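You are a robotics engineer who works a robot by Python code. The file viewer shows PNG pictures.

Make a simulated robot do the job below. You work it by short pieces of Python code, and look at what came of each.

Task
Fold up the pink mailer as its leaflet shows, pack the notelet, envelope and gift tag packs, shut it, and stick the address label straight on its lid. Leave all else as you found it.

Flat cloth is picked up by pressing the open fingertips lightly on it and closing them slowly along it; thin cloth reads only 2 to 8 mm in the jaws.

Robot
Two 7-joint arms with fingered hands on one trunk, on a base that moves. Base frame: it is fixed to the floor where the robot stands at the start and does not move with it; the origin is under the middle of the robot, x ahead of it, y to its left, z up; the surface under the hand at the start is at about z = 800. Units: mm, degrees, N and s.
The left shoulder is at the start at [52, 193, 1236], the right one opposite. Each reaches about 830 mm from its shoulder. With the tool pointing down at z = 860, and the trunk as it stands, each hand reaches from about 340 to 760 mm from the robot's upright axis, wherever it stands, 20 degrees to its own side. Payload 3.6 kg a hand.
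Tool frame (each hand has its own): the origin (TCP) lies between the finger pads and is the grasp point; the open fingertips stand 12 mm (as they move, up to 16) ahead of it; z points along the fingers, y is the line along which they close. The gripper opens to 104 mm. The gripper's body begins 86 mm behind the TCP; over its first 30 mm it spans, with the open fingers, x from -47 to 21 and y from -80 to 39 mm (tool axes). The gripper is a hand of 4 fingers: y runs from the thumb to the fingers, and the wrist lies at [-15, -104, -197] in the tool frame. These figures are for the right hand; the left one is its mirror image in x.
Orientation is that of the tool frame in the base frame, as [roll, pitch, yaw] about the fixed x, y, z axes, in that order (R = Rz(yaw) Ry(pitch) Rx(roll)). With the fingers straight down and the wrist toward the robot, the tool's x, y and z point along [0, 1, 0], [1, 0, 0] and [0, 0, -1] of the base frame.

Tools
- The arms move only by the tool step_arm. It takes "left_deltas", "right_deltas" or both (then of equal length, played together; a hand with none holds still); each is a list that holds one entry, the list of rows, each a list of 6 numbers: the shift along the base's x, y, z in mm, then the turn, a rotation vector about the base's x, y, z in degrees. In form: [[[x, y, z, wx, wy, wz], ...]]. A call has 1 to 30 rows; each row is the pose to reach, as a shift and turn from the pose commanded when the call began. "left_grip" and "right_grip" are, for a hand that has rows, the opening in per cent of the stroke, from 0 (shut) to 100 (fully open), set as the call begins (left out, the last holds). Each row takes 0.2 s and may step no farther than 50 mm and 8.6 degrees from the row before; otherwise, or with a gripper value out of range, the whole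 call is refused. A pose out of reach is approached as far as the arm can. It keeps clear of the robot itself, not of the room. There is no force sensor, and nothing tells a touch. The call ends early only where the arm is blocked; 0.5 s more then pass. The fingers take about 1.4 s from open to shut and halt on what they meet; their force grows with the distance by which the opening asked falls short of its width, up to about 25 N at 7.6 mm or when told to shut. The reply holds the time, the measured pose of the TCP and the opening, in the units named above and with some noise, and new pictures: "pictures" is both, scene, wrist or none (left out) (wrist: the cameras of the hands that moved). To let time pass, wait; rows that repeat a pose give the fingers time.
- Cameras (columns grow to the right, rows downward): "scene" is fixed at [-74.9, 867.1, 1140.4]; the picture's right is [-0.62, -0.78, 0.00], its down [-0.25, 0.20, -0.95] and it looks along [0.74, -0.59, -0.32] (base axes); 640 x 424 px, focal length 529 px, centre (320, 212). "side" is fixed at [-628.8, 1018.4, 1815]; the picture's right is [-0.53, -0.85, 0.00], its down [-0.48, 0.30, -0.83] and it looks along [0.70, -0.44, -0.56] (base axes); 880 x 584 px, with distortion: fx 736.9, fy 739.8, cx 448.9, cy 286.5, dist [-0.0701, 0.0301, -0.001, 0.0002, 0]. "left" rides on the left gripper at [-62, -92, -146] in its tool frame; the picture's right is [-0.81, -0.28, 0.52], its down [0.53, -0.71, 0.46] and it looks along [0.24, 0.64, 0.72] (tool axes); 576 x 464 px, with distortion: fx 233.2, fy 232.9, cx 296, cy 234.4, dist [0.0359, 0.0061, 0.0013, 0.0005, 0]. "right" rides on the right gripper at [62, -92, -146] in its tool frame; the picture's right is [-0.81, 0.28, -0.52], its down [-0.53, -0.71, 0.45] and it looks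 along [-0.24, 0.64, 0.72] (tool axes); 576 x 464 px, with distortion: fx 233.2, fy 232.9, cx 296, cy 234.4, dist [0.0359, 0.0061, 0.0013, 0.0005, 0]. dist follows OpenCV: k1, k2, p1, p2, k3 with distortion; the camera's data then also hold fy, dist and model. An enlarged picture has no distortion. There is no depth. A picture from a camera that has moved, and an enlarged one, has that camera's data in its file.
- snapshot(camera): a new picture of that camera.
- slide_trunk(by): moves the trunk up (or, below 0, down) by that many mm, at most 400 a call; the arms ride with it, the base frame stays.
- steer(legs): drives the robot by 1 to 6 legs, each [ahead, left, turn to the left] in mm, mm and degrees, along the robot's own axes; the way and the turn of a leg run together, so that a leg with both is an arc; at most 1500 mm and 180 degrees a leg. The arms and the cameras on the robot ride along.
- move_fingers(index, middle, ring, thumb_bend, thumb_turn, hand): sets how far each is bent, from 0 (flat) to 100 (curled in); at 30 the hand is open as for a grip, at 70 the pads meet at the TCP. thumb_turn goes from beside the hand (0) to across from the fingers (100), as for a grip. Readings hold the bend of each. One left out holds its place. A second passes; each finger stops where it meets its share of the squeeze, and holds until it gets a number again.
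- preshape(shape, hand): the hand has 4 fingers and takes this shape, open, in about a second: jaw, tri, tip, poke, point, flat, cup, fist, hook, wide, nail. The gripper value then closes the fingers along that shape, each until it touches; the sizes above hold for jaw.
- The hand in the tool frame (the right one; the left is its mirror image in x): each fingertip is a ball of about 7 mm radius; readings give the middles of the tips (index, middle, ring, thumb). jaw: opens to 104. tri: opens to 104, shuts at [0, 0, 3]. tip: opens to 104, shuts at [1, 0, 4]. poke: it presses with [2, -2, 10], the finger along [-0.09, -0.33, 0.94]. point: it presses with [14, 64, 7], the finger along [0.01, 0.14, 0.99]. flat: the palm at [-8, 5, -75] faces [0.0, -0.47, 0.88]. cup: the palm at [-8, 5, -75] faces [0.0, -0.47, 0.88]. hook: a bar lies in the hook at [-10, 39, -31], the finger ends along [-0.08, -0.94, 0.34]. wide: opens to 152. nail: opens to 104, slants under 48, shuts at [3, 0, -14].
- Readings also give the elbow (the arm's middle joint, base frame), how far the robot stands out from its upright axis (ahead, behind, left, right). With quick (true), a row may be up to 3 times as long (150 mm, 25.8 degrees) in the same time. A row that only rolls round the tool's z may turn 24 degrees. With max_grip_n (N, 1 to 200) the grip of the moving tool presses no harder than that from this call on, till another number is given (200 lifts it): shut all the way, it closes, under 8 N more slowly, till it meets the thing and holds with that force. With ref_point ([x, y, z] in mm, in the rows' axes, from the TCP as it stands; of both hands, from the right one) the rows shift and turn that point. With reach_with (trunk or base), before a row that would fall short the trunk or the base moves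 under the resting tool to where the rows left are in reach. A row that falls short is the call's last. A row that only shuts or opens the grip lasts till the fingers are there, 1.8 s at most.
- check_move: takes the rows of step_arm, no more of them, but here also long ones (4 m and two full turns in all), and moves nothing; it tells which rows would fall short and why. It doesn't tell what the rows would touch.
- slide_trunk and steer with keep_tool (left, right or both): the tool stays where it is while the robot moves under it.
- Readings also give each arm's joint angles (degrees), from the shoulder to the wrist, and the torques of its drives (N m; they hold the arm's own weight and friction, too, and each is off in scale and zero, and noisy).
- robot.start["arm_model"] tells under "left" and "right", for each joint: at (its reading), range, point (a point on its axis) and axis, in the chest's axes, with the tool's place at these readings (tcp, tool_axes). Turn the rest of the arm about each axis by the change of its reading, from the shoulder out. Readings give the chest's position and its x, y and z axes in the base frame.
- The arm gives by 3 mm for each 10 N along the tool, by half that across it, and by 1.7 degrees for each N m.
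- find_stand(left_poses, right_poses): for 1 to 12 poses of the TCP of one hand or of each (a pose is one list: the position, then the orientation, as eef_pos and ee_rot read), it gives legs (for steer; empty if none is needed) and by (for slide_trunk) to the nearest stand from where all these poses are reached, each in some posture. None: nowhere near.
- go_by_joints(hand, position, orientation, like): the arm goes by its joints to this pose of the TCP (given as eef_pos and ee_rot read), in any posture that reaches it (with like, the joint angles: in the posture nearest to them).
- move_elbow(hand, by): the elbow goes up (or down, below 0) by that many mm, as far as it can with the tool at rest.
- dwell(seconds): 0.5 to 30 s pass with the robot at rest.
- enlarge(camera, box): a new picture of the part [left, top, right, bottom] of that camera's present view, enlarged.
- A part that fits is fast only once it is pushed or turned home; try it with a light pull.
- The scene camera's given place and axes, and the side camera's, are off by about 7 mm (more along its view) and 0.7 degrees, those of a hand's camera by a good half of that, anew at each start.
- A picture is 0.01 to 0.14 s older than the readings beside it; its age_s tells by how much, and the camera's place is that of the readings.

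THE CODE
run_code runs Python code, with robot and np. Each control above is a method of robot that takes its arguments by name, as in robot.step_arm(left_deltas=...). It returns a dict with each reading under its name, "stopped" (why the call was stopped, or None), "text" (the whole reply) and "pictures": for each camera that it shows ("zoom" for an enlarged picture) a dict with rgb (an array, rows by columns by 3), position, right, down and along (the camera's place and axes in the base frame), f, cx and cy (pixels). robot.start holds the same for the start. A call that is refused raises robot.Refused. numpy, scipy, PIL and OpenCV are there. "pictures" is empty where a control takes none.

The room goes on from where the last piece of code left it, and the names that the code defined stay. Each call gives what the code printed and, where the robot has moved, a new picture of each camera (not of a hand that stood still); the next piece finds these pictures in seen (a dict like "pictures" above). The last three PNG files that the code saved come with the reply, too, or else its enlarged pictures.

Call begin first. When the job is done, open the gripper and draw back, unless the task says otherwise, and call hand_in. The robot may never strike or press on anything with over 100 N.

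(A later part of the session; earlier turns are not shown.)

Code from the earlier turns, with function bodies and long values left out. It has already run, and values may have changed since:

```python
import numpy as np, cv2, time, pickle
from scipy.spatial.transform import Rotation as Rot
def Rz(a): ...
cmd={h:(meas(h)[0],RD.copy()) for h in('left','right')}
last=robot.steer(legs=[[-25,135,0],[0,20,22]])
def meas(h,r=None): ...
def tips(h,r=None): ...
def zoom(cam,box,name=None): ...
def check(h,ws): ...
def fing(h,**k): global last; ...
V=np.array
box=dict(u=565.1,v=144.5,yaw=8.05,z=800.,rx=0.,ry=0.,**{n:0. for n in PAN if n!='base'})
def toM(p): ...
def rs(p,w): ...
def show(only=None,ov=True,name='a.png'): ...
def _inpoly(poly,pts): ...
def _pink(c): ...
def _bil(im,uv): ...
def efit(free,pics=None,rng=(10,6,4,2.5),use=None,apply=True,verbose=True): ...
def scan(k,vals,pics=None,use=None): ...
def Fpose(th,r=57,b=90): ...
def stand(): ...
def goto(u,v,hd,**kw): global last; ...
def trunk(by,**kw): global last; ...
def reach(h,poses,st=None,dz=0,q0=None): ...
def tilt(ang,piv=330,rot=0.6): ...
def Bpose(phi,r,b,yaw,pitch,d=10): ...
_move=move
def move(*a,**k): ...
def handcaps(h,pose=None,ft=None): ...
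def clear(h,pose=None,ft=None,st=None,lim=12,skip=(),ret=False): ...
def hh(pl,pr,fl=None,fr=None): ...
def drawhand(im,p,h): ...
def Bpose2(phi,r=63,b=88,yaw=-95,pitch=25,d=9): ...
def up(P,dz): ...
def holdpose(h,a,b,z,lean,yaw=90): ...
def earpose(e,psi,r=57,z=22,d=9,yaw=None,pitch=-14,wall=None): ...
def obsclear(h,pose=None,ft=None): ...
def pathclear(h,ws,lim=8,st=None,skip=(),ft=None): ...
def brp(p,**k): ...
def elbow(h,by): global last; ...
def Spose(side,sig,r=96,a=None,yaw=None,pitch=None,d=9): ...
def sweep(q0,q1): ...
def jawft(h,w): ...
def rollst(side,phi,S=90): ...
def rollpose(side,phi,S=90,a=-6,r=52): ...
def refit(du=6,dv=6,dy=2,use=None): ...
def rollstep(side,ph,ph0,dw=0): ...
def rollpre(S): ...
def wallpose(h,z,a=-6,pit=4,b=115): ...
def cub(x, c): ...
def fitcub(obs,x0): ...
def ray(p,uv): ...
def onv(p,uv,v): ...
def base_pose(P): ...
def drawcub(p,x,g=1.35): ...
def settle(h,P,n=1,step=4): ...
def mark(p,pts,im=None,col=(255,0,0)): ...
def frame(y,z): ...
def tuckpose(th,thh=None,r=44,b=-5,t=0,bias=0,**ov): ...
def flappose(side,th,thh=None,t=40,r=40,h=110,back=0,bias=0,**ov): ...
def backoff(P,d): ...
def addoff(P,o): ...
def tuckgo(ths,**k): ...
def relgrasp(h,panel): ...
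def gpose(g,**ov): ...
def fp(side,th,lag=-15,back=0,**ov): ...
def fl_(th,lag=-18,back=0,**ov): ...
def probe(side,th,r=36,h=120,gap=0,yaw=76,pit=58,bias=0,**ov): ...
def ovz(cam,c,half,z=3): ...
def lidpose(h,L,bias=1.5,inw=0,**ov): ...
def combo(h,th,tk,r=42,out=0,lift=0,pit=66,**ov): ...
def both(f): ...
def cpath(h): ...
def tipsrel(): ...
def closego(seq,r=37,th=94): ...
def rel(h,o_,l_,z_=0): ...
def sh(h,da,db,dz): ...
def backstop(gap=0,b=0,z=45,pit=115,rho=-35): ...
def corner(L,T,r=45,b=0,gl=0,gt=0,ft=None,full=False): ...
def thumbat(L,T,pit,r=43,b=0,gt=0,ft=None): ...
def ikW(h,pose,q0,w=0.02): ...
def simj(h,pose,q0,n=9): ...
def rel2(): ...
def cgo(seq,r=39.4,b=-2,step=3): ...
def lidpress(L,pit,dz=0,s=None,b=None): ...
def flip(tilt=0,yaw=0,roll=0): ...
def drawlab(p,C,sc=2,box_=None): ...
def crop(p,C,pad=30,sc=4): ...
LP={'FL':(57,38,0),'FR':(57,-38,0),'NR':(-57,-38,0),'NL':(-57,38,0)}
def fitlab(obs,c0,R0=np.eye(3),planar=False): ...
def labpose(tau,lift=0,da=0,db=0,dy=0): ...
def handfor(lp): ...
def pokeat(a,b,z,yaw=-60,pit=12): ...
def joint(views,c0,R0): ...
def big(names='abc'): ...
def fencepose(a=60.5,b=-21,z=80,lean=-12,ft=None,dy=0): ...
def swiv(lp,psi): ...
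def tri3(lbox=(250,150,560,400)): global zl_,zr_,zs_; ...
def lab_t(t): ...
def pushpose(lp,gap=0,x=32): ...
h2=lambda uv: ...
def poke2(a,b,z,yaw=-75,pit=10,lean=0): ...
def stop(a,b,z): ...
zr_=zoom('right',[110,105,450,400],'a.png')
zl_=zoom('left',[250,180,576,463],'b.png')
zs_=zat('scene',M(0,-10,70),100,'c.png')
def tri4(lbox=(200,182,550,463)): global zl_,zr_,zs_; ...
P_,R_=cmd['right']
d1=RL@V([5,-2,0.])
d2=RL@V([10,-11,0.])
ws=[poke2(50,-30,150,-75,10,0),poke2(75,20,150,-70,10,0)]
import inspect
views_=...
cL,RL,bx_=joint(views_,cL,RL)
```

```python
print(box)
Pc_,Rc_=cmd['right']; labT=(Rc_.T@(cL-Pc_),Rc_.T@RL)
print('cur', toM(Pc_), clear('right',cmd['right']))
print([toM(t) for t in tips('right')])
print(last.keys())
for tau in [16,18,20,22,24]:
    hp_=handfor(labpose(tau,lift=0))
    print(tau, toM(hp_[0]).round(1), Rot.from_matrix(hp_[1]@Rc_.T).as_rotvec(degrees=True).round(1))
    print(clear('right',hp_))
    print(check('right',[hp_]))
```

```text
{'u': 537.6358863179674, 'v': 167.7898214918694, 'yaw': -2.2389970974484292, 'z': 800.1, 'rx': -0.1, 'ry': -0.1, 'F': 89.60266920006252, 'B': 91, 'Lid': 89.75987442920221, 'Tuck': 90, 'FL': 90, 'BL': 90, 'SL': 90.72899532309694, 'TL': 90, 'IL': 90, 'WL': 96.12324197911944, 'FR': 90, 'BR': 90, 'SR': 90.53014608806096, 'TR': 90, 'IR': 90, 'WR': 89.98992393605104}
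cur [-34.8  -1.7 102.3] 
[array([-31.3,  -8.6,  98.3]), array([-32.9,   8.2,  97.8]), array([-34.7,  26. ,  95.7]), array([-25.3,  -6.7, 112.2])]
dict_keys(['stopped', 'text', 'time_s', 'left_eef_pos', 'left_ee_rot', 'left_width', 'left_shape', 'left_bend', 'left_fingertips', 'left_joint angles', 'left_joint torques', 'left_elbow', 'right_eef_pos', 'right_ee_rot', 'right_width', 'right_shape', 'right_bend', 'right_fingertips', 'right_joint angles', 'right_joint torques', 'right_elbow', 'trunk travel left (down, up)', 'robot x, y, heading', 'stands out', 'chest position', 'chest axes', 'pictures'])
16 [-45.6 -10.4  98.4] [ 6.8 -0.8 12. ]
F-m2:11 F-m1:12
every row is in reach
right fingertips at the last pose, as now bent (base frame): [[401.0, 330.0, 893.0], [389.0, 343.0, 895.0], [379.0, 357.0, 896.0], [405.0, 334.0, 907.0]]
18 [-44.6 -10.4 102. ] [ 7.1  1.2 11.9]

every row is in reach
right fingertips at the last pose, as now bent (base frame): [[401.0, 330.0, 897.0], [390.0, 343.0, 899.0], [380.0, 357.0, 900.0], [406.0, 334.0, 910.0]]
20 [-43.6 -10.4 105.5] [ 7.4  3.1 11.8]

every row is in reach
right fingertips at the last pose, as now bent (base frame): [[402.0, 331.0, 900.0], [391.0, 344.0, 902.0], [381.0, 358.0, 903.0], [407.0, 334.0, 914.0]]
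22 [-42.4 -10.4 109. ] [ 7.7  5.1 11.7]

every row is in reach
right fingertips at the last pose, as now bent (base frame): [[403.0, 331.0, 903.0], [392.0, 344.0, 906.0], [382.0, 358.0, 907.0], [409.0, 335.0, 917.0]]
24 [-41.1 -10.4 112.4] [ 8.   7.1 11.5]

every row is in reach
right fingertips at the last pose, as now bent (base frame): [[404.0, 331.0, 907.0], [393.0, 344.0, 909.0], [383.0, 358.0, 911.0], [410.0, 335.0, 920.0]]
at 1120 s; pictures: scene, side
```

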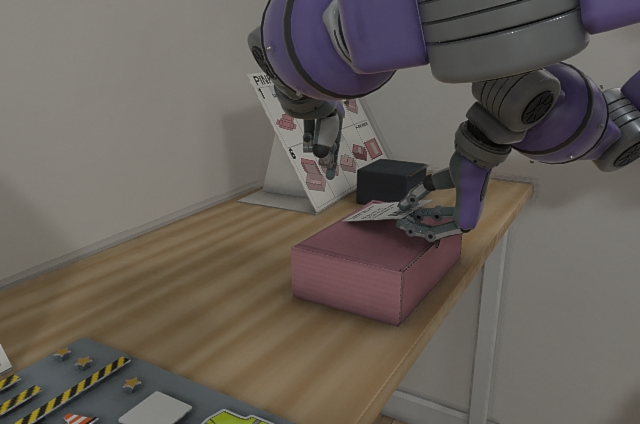

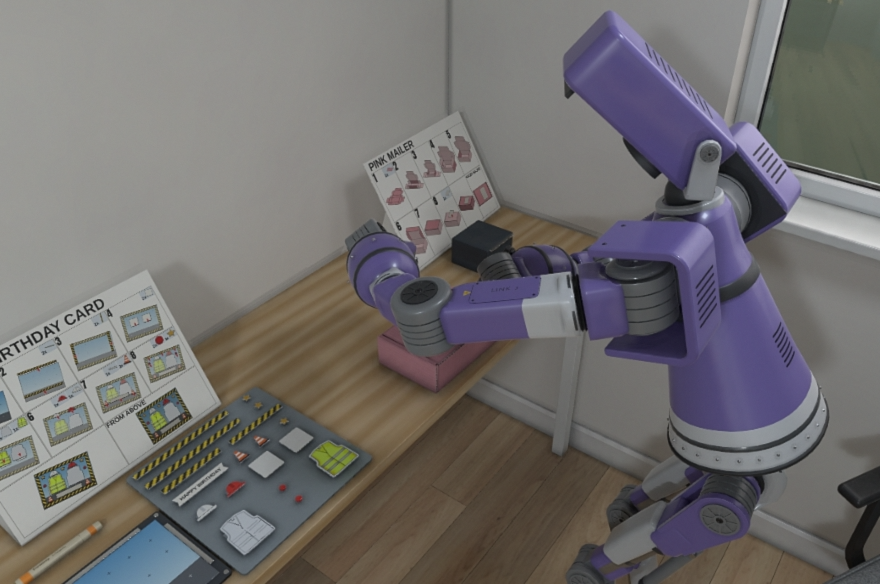

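```python
box.update(bx_)
move(right=[sh('right',0,0,5)],step=3)
move(right=[handfor(labpose(17,lift=4))],step=4,ast=2,hold=2)
print([toM(t) for t in tips('right')], last['right_bend'], last['right_joint angles'])
tri4()
```

```text
right at [503.5 167.  907.1] err [ 0.8 -0.5 -0.2] [-0.2  0.2  0.1] w 0.0 J [  60    5  -64  101   10 -110 -121]
right at [493.7 157.5 903.8] err [ 0.3 -1.1 -0.4] [-0.2 -0.2 -0.1] w 0.0 J [  57   16  -62  112   16 -100 -128]
[array([-41. , -16.8,  98.6]), array([-46. ,  -0.7, 100.2]), array([-51.5,  16.5, 100.3]), array([-35.3, -15.3, 112.7])] [68.0, 72.0, 72.0, 69.0, 98.0] [56.9, 15.8, -62.3, 112.5, 16.3, -100.0, -128.3]
at 1123 s; pictures: scene, right, side, a.png, b.png, c.png
```

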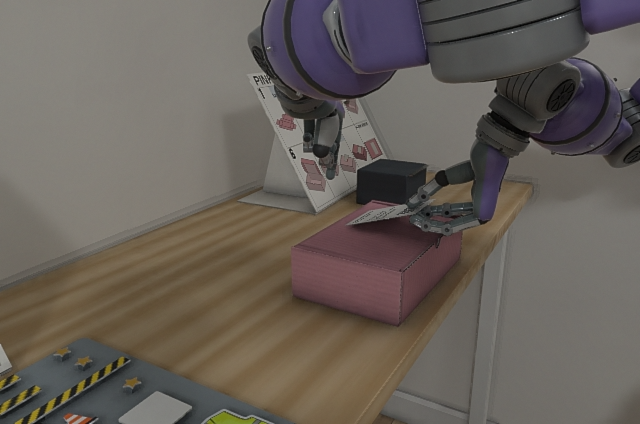

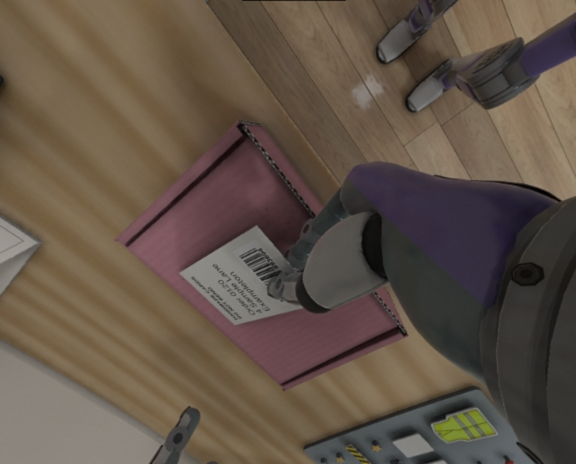

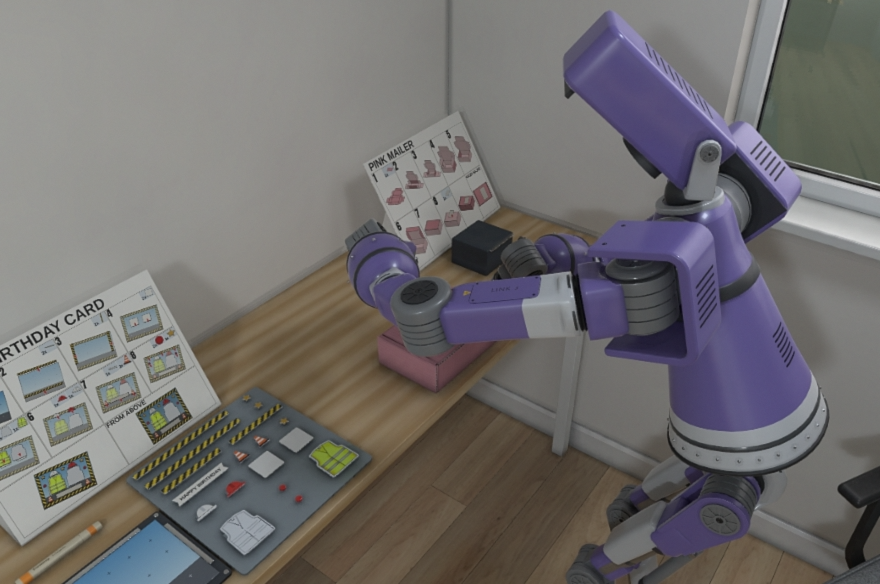

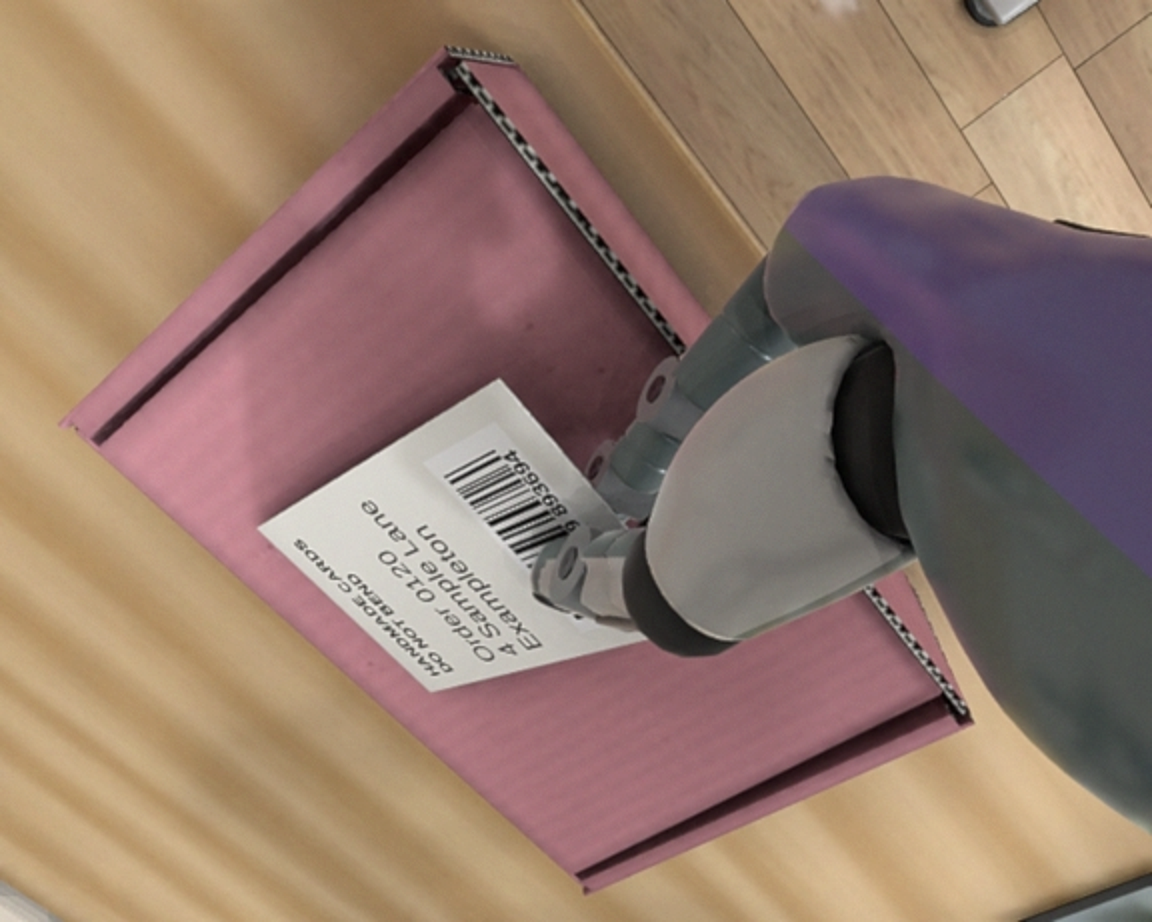

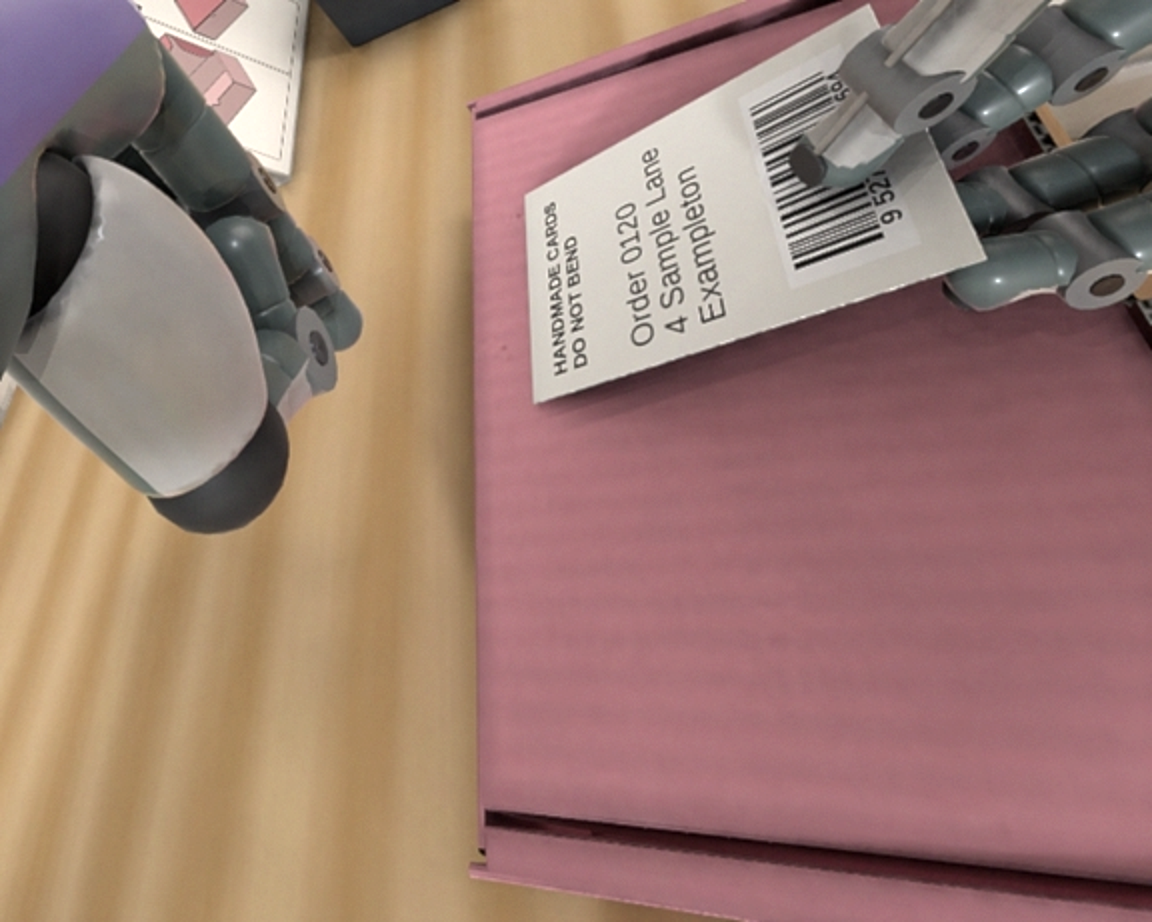

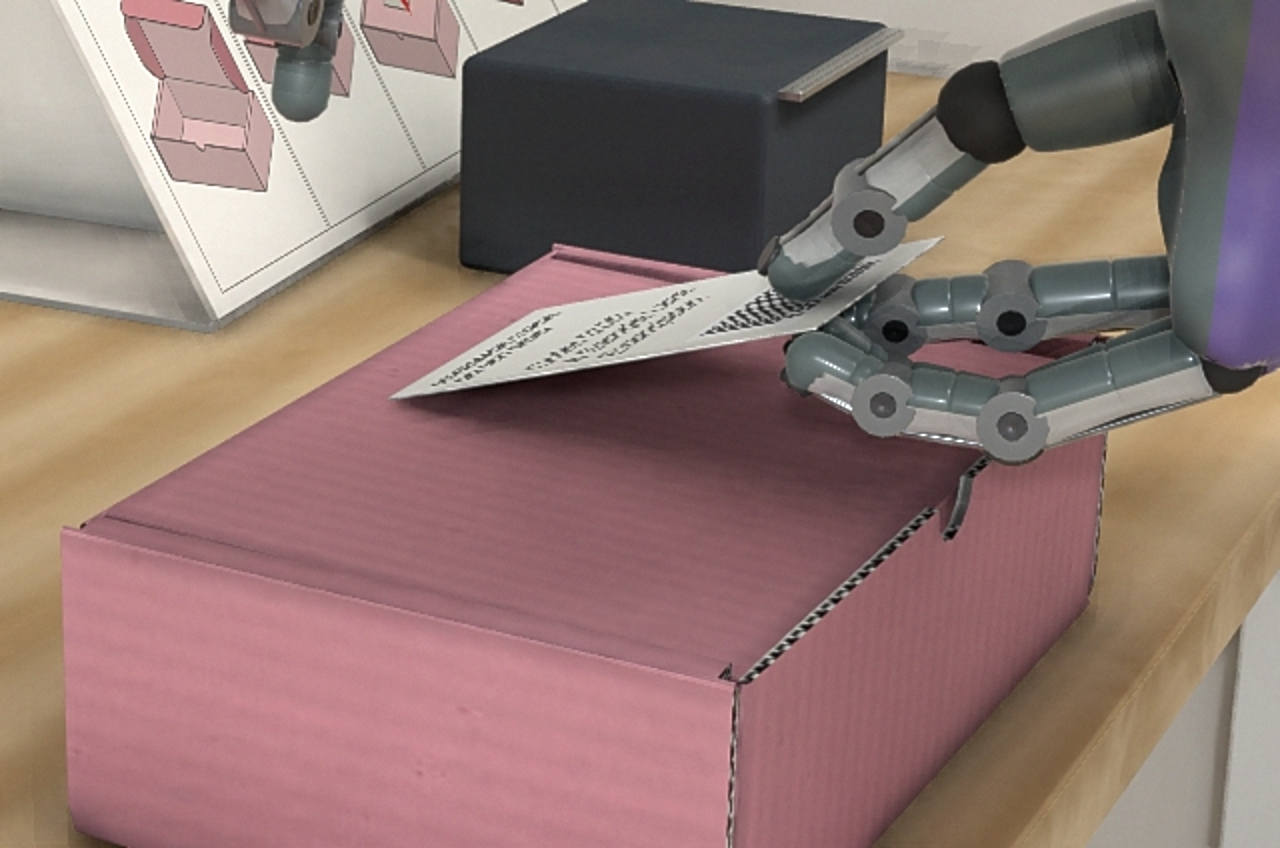

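```python
views_=[(zr_,2,{'NR':(500,378),'FR':(257,527),'FL':(433,692),'BR':(59,424),'FRb':(445,45),'BL':(586,894),'FLb':(974,722)}),
(zl_,2,{'FL':(534,405),'FR':(525,194),'NR':(869,4),'NL':(987,260),'BR':(468,105),'BL':(470,877)}),
(zs_,2,{'FL':(388,400),'FR':(553,306),'NR':(945,236),'NL':(817,330),'BL':(62,528),'FLb':(735,684),'BR':(555,244)})]
cL,RL,bx_=joint(views_,*labpose(17,lift=4))
print(bx_)
for t in tips('right'): print(((t-cL)@RL).round(1))
```

```text
res mm [ 0.1  0.1 -0.1  0.1 -0.5 -0.7  0.1 -0.1 -0.1  0.3  0.1  0.   0.3  0.   0.1 -0.1 -0.1  0.6  0.1  0.   0.3  0.1 -0.6 -0.1 -0.  -0.3  0.1 -0.3 -3.9
  0.3  0.2 -0.2 -0.1 -0.1  0.  -0.  -0.   0.6  0.2  0. ]
box d [-0.3  0.3 -0.   0.1 -1.   0. ] cams [-0.1 -0.1 -0.  -0.7  0.4 -0.3  0.3  0.2  0.   0.8  0.1  0.  -0.   0.1 -0.  -0.1 -0.7  0.2]
{'FL': [56.5, 13.8, 73.5], 'FR': [54.9, -62.1, 75.1], 'NR': [-52.9, -59.0, 112.1], 'NL': [-51.2, 16.9, 110.5]} rpy [-1.2 18.9 -1.6]
{'u': 538.5458045788794, 'v': 167.5560131143545, 'yaw': -2.143997496393214}
[-42.2   4.5  -8.3]
[-47.9  20.4  -8.2]
[-53.6  37.5  -9.7]
[-41.4   5.8   7. ]
at 1123 s; pictures: none, as the robot has not moved
```

```python
box.update(bx_)
Pc_,Rc_=cmd['right']; labT=(Rc_.T@(cL-Pc_),Rc_.T@RL)
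hp_=handfor(labpose(17.5,lift=0.3,da=-1))
print(toM(Pc_),toM(hp_[0]),Rot.from_matrix(hp_[1]@Rc_.T).as_rotvec(degrees=True).round(1), clear('right',hp_))
move(right=[hp_],step=2,ast=1,hold=2)
print([toM(t) for t in tips('right')], last['right_bend'], last['right_joint angles'])
tri4()
```

```text
[-44.8 -10.7 104.2] [-45.7 -10.1 101.3] [ 1.1 -1.5  1.2] 
right at [491.2 159.3 901.9] err [-1.3  0.2  0.6] [-0.1  0.1 -0. ] w 0.0 J [  56   17  -63  114   15  -98 -128]
[array([-43. , -15.1,  96.7]), array([-48.4,   0.8,  98.5]), array([-54.3,  17.9,  98.8]), array([-37.6, -13.8, 110.9])] [68.0, 72.0, 72.0, 69.0, 98.0] [56.0, 17.0, -62.9, 113.5, 15.4, -97.5, -128.5]
at 1124 s; pictures: scene, side, a.png, b.png, c.png
```

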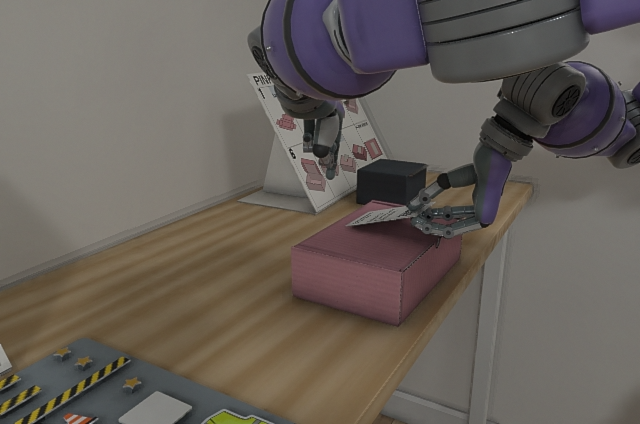

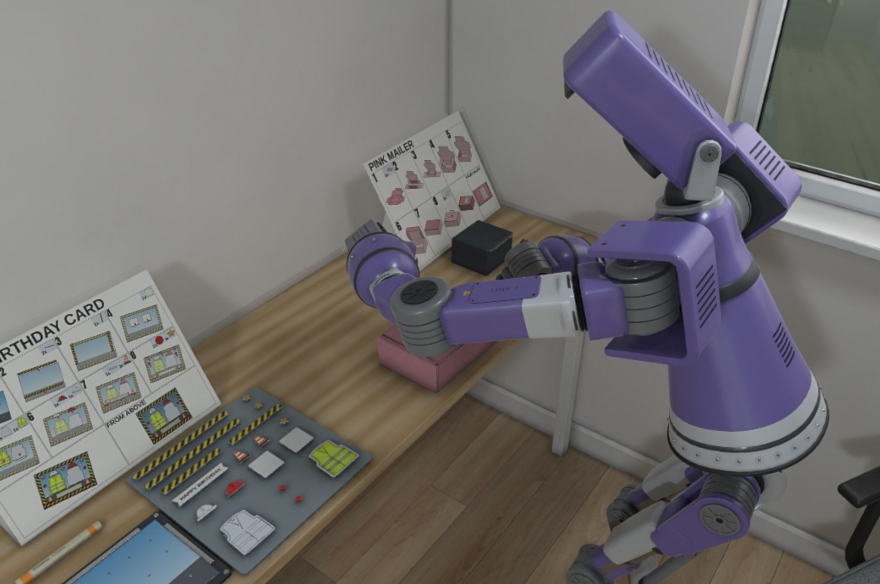

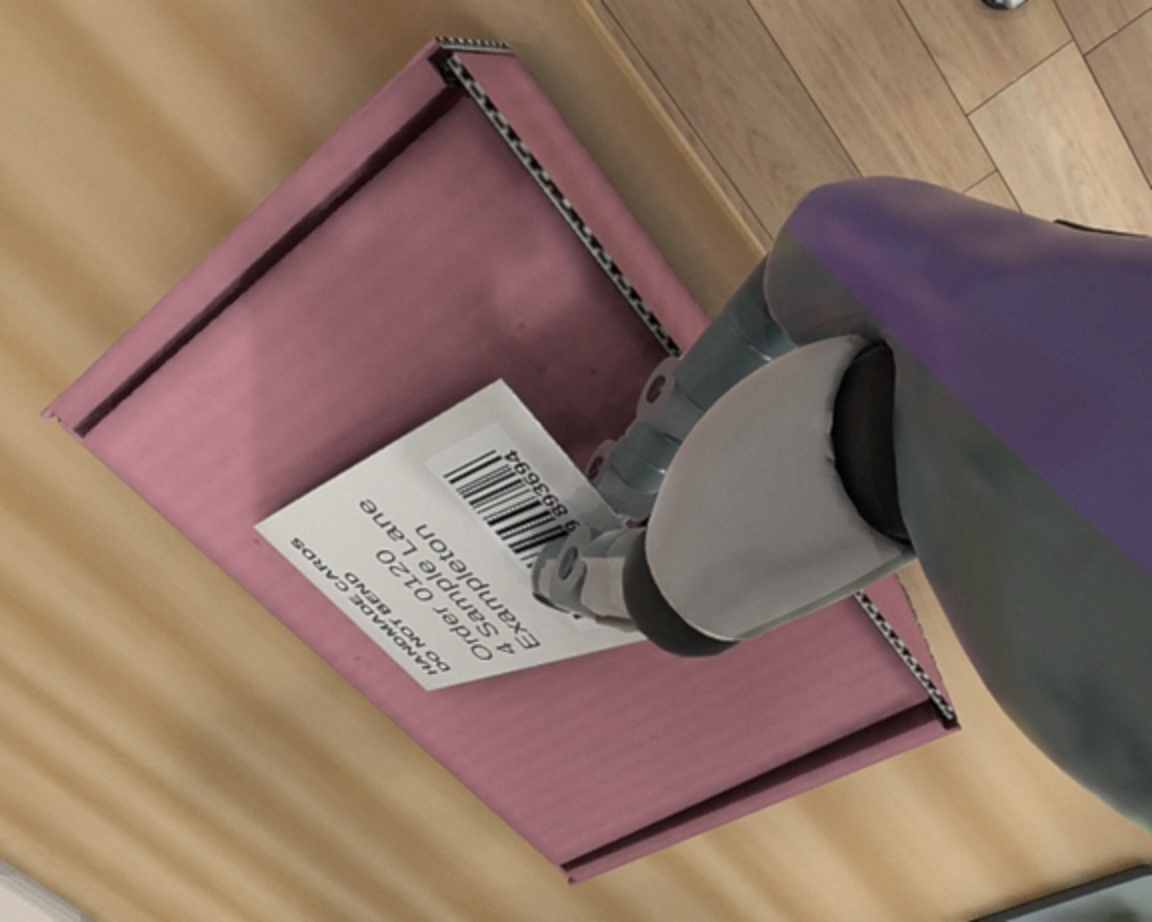

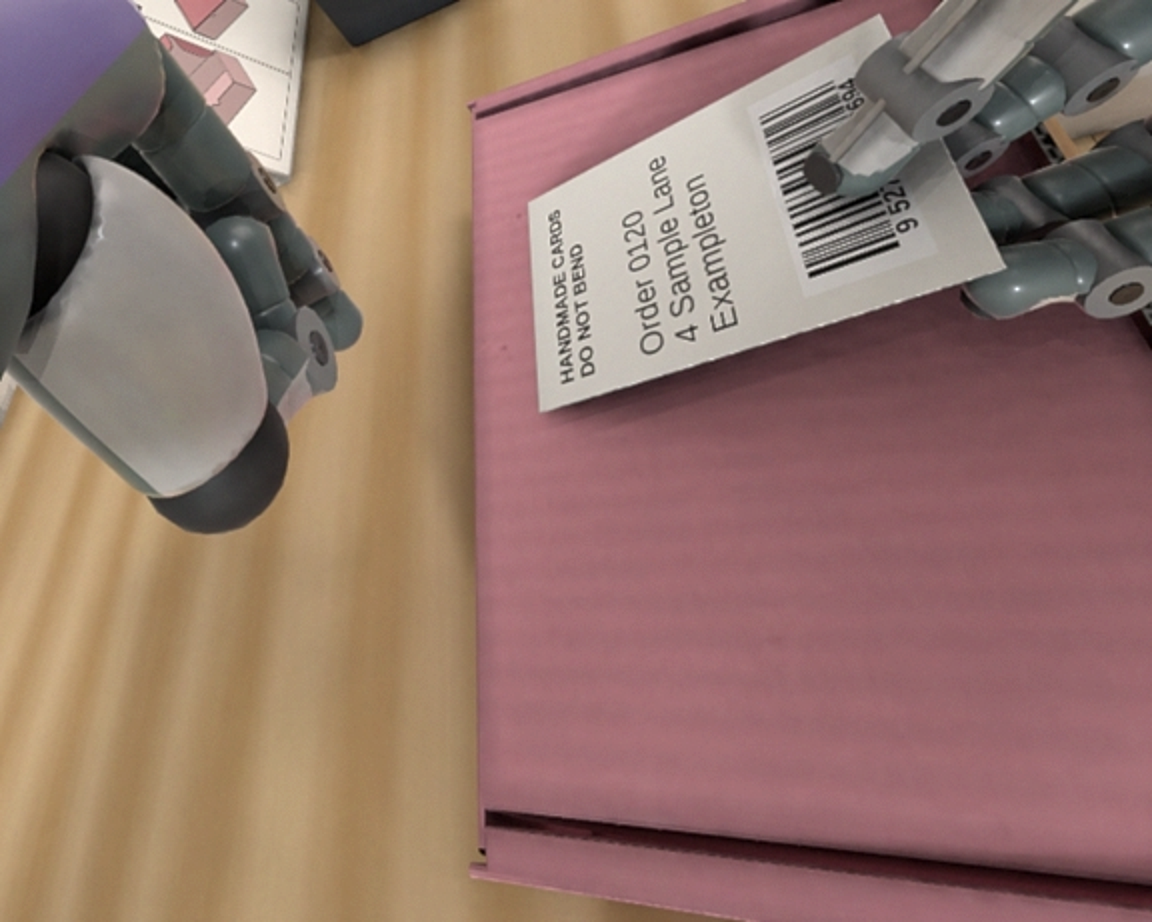

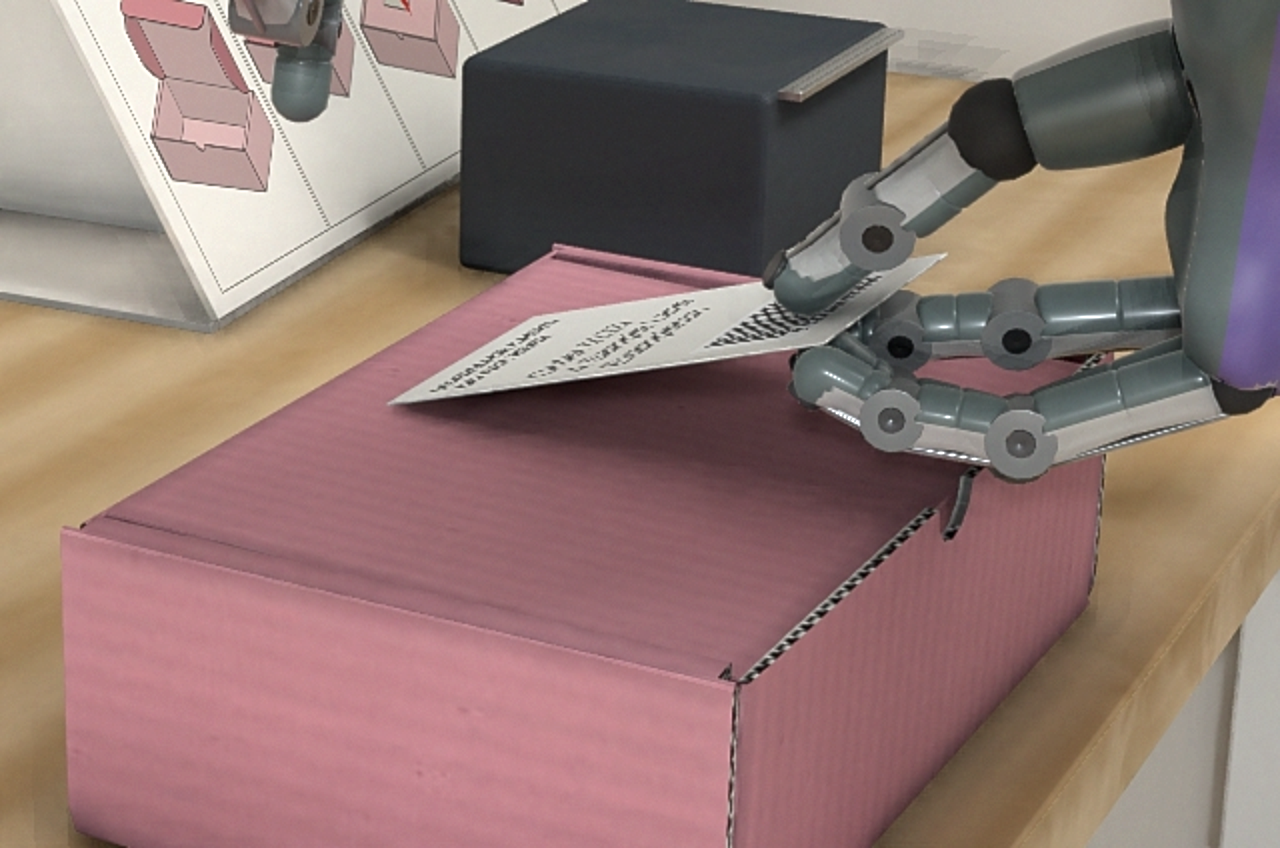

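```python
BXL={'BR':(468,105),'BL':(470,877)}; BXS={'BL':(62,528),'FLb':(735,684),'BR':(555,244)}
views_=[(zr_,2,{'NR':(501,378),'FR':(253,526),'FL':(428,691),'BR':(41,413),'FRb':(438,36),'BL':(571,885),'FLb':(960,727)}),
(zl_,2,{'FL':(540,413),'FR':(528,202),'NR':(879,14),'NL':(1006,267),**BXL}),
(zs_,2,{'FL':(387,405),'FR':(548,313),'NR':(948,253),'NL':(828,344),**BXS})]
cL,RL,bx_=joint(views_,cL,RL)
print(bx_)
for t in tips('right'): print(((t-cL)@RL).round(1))
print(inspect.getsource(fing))
```

```text
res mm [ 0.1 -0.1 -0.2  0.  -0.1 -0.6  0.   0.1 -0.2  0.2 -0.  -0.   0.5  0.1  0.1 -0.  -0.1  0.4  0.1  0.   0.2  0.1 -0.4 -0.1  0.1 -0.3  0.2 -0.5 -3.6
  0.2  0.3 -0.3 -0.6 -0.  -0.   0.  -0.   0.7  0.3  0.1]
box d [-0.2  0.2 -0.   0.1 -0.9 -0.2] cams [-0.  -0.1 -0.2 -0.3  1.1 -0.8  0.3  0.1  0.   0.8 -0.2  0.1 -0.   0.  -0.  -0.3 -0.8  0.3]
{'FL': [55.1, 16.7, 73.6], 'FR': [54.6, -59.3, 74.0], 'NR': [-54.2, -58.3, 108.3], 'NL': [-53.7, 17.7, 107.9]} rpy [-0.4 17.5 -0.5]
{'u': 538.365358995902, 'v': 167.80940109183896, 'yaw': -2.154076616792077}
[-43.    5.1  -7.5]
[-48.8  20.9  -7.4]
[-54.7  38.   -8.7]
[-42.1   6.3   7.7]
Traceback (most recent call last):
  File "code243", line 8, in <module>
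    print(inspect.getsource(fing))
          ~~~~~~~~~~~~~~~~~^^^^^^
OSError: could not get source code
at 1124 s; pictures: none, as the robot has not moved
```

```python
from PIL import Image
ims_=[]
for tb in [68.5,67.7,66.9,66.1,65.3,64.5]:
    fing('right',thumb_bend=tb)
    print(tb,last['right_bend'],[toM(t).tolist() for t in tips('right')])
    p_=robot.snapshot(camera='left')['pictures']['left']['rgb']
    ims_.append(np.array(Image.fromarray(p_[150:360,320:576]).resize((512,420),Image.BICUBIC)))
Image.fromarray(np.vstack([np.hstack(ims_[:3]),np.hstack(ims_[3:])])).save('d.png')
zr_=zoom('right',[110,105,450,400],'a.png'); zl_=zoom('left',[200,182,550,463],'b.png')
```

```text
right [68.0, 72.0, 72.0, 68.0, 98.0] [[5.7, 4.1, 4.5], [-10.9, 1.7, 2.8], [-28.9, 0.6, 1.6], [5.8, -12.5, 3.5]]
68.5 [68.0, 72.0, 72.0, 68.0, 98.0] [[-42.90640815379566, -15.208747585924108, 96.674232351461], [-48.33430088560672, 0.6487138389213338, 98.48776416852172], [-54.23046058407847, 17.730058766244273, 98.8238538647879], [-37.40698964104307, -12.581024177930528, 112.14748235631373]]
right [68.0, 72.0, 72.0, 68.0, 98.0] [[5.7, 4.1, 4.5], [-10.9, 1.7, 2.8], [-28.9, 0.6, 1.6], [6.6, -13.1, 3.5]]
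67.7 [68.0, 72.0, 72.0, 68.0, 98.0] [[-43.00028394388815, -15.174289843187266, 96.674232351461], [-48.428176675699206, 0.683171581658176, 98.48776416852172], [-54.32433637417095, 17.764516508981117, 98.8238538647879], [-37.03747136539287, -13.202716628456873, 112.7430769027253]]
right [68.0, 72.0, 72.0, 66.0, 98.0] [[5.7, 4.1, 4.5], [-10.9, 1.7, 2.8], [-28.9, 0.6, 1.6], [5.5, -15.5, 4.0]]
66.9 [68.0, 72.0, 72.0, 66.0, 98.0] [[-43.00028394388815, -15.174289843187266, 96.674232351461], [-48.428176675699206, 0.683171581658176, 98.48776416852172], [-54.32433637417095, 17.764516508981117, 98.8238538647879], [-36.00336852521202, -11.604488967976826, 114.63946812322968]]
right [68.0, 72.0, 72.0, 66.0, 98.0] [[5.7, 4.1, 4.5], [-10.9, 1.7, 2.8], [-28.9, 0.6, 1.6], [5.5, -15.5, 4.0]]
66.1 [68.0, 72.0, 72.0, 66.0, 98.0] [[-43.00028394388815, -15.174289843187266, 96.674232351461], [-48.428176675699206, 0.683171581658176, 98.48776416852172], [-54.32433637417095, 17.764516508981117, 98.8238538647879], [-36.00336852521202, -11.604488967976826, 114.63946812322968]]
right [68.0, 72.0, 72.0, 66.0, 98.0] [[5.7, 4.1, 4.5], [-10.9, 1.7, 2.8], [-28.9, 0.6, 1.6], [6.0, -16.3, 3.8]]
65.3 [68.0, 72.0, 72.0, 66.0, 98.0] [[-43.00028394388815, -15.174289843187266, 96.674232351461], [-48.428176675699206, 0.683171581658176, 98.48776416852172], [-54.32433637417095, 17.764516508981117, 98.8238538647879], [-35.726559017086785, -11.986808037953717, 115.48042509296329]]
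right [68.0, 72.0, 72.0, 64.0, 98.0] [[5.7, 4.1, 4.5], [-10.9, 1.7, 2.8], [-28.9, 0.6, 1.6], [6.3, -18.1, 4.0]]
64.5 [68.0, 72.0, 72.0, 64.0, 98.0] [[-43.00028394388815, -15.174289843187266, 96.674232351461], [-48.428176675699206, 0.683171581658176, 98.48776416852172], [-54.32433637417095, 17.764516508981117, 98.8238538647879], [-34.77531429705897, -11.903574136505497, 117.04829166900504]]
at 1129 s; pictures: scene, right, side, d.png, a.png, b.png
```

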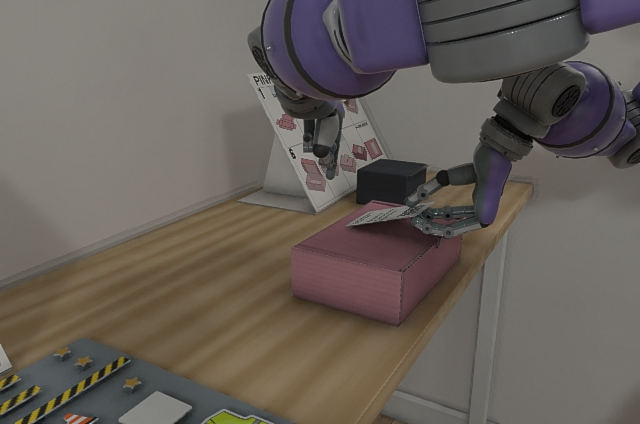

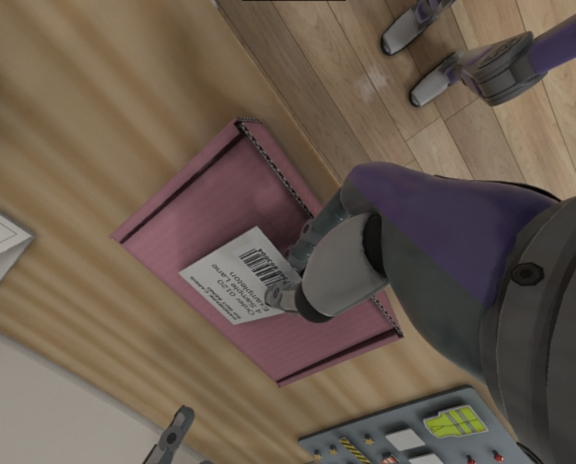

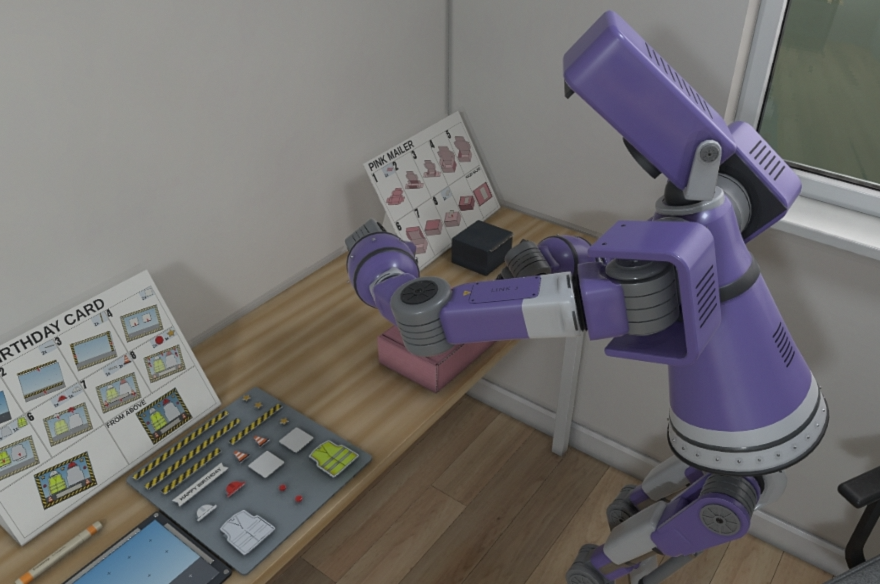

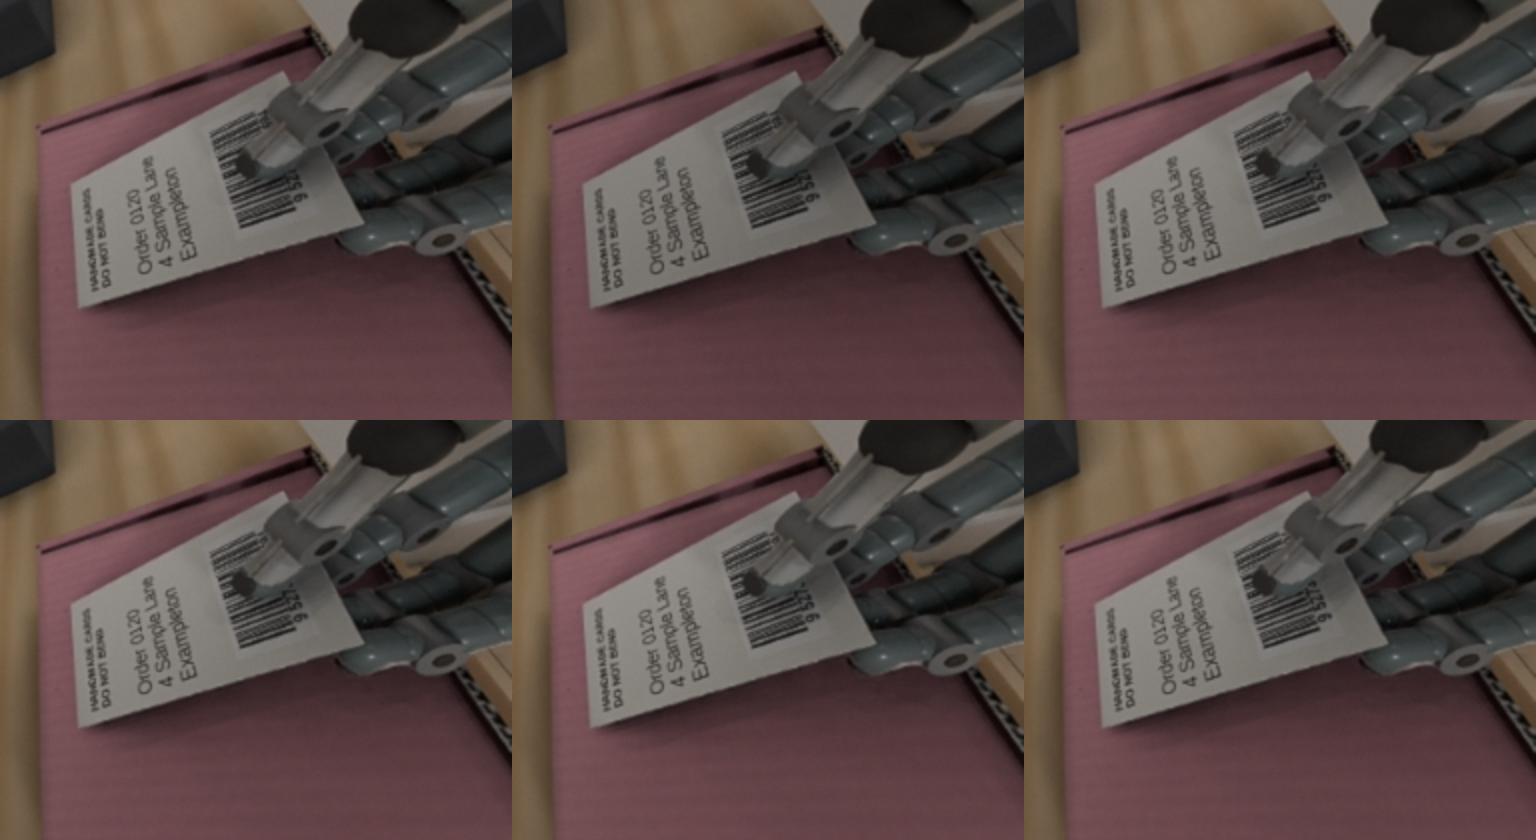

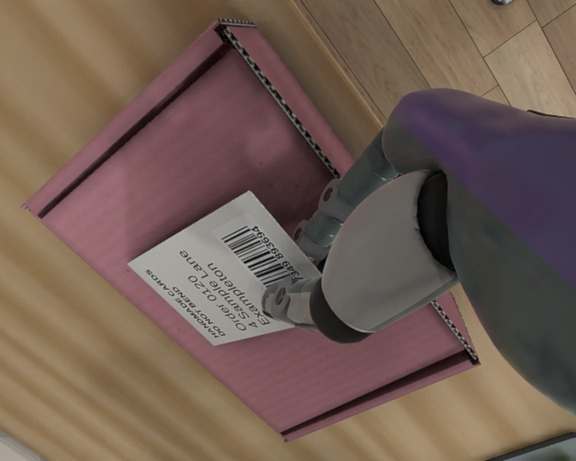

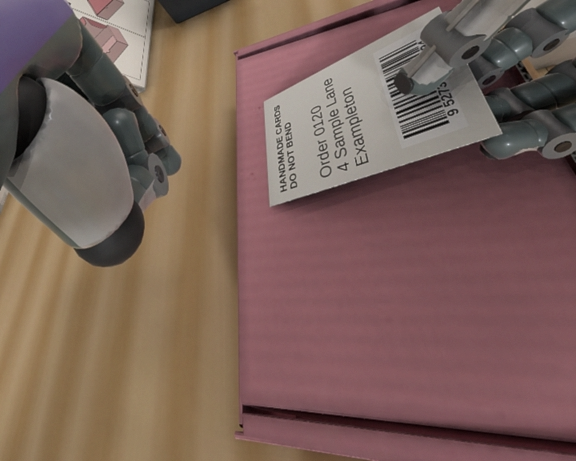

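```python
fing('right',thumb_bend=58); fing('right',thumb_bend=48)
print([toM(t).round(1).tolist() for t in tips('right')])
for d_ in [(0,0,0),(-10,0,-2),(-20,0,-3),(-35,0,-3),(-50,0,-3),(-70,0,-3)]:
    print(d_, end=' '); clear('right',sh('right',*d_),lim=16)
check('right',[sh('right',-35,0,-3),sh('right',-70,0,-3)])
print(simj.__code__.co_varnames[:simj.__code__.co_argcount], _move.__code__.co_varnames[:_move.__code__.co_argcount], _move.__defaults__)
tri4()
```

```text
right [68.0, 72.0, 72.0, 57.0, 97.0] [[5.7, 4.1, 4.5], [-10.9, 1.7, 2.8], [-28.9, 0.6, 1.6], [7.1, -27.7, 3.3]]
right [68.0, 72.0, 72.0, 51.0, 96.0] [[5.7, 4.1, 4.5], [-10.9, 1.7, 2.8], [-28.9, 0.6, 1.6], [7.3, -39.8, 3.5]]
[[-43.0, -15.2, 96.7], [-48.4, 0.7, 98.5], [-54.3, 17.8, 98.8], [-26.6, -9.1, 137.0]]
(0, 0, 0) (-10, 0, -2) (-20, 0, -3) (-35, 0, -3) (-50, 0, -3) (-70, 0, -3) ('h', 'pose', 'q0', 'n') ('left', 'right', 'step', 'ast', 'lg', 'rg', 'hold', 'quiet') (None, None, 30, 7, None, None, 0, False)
at 1131 s; pictures: scene, right, side, a.png, b.png, c.png
```

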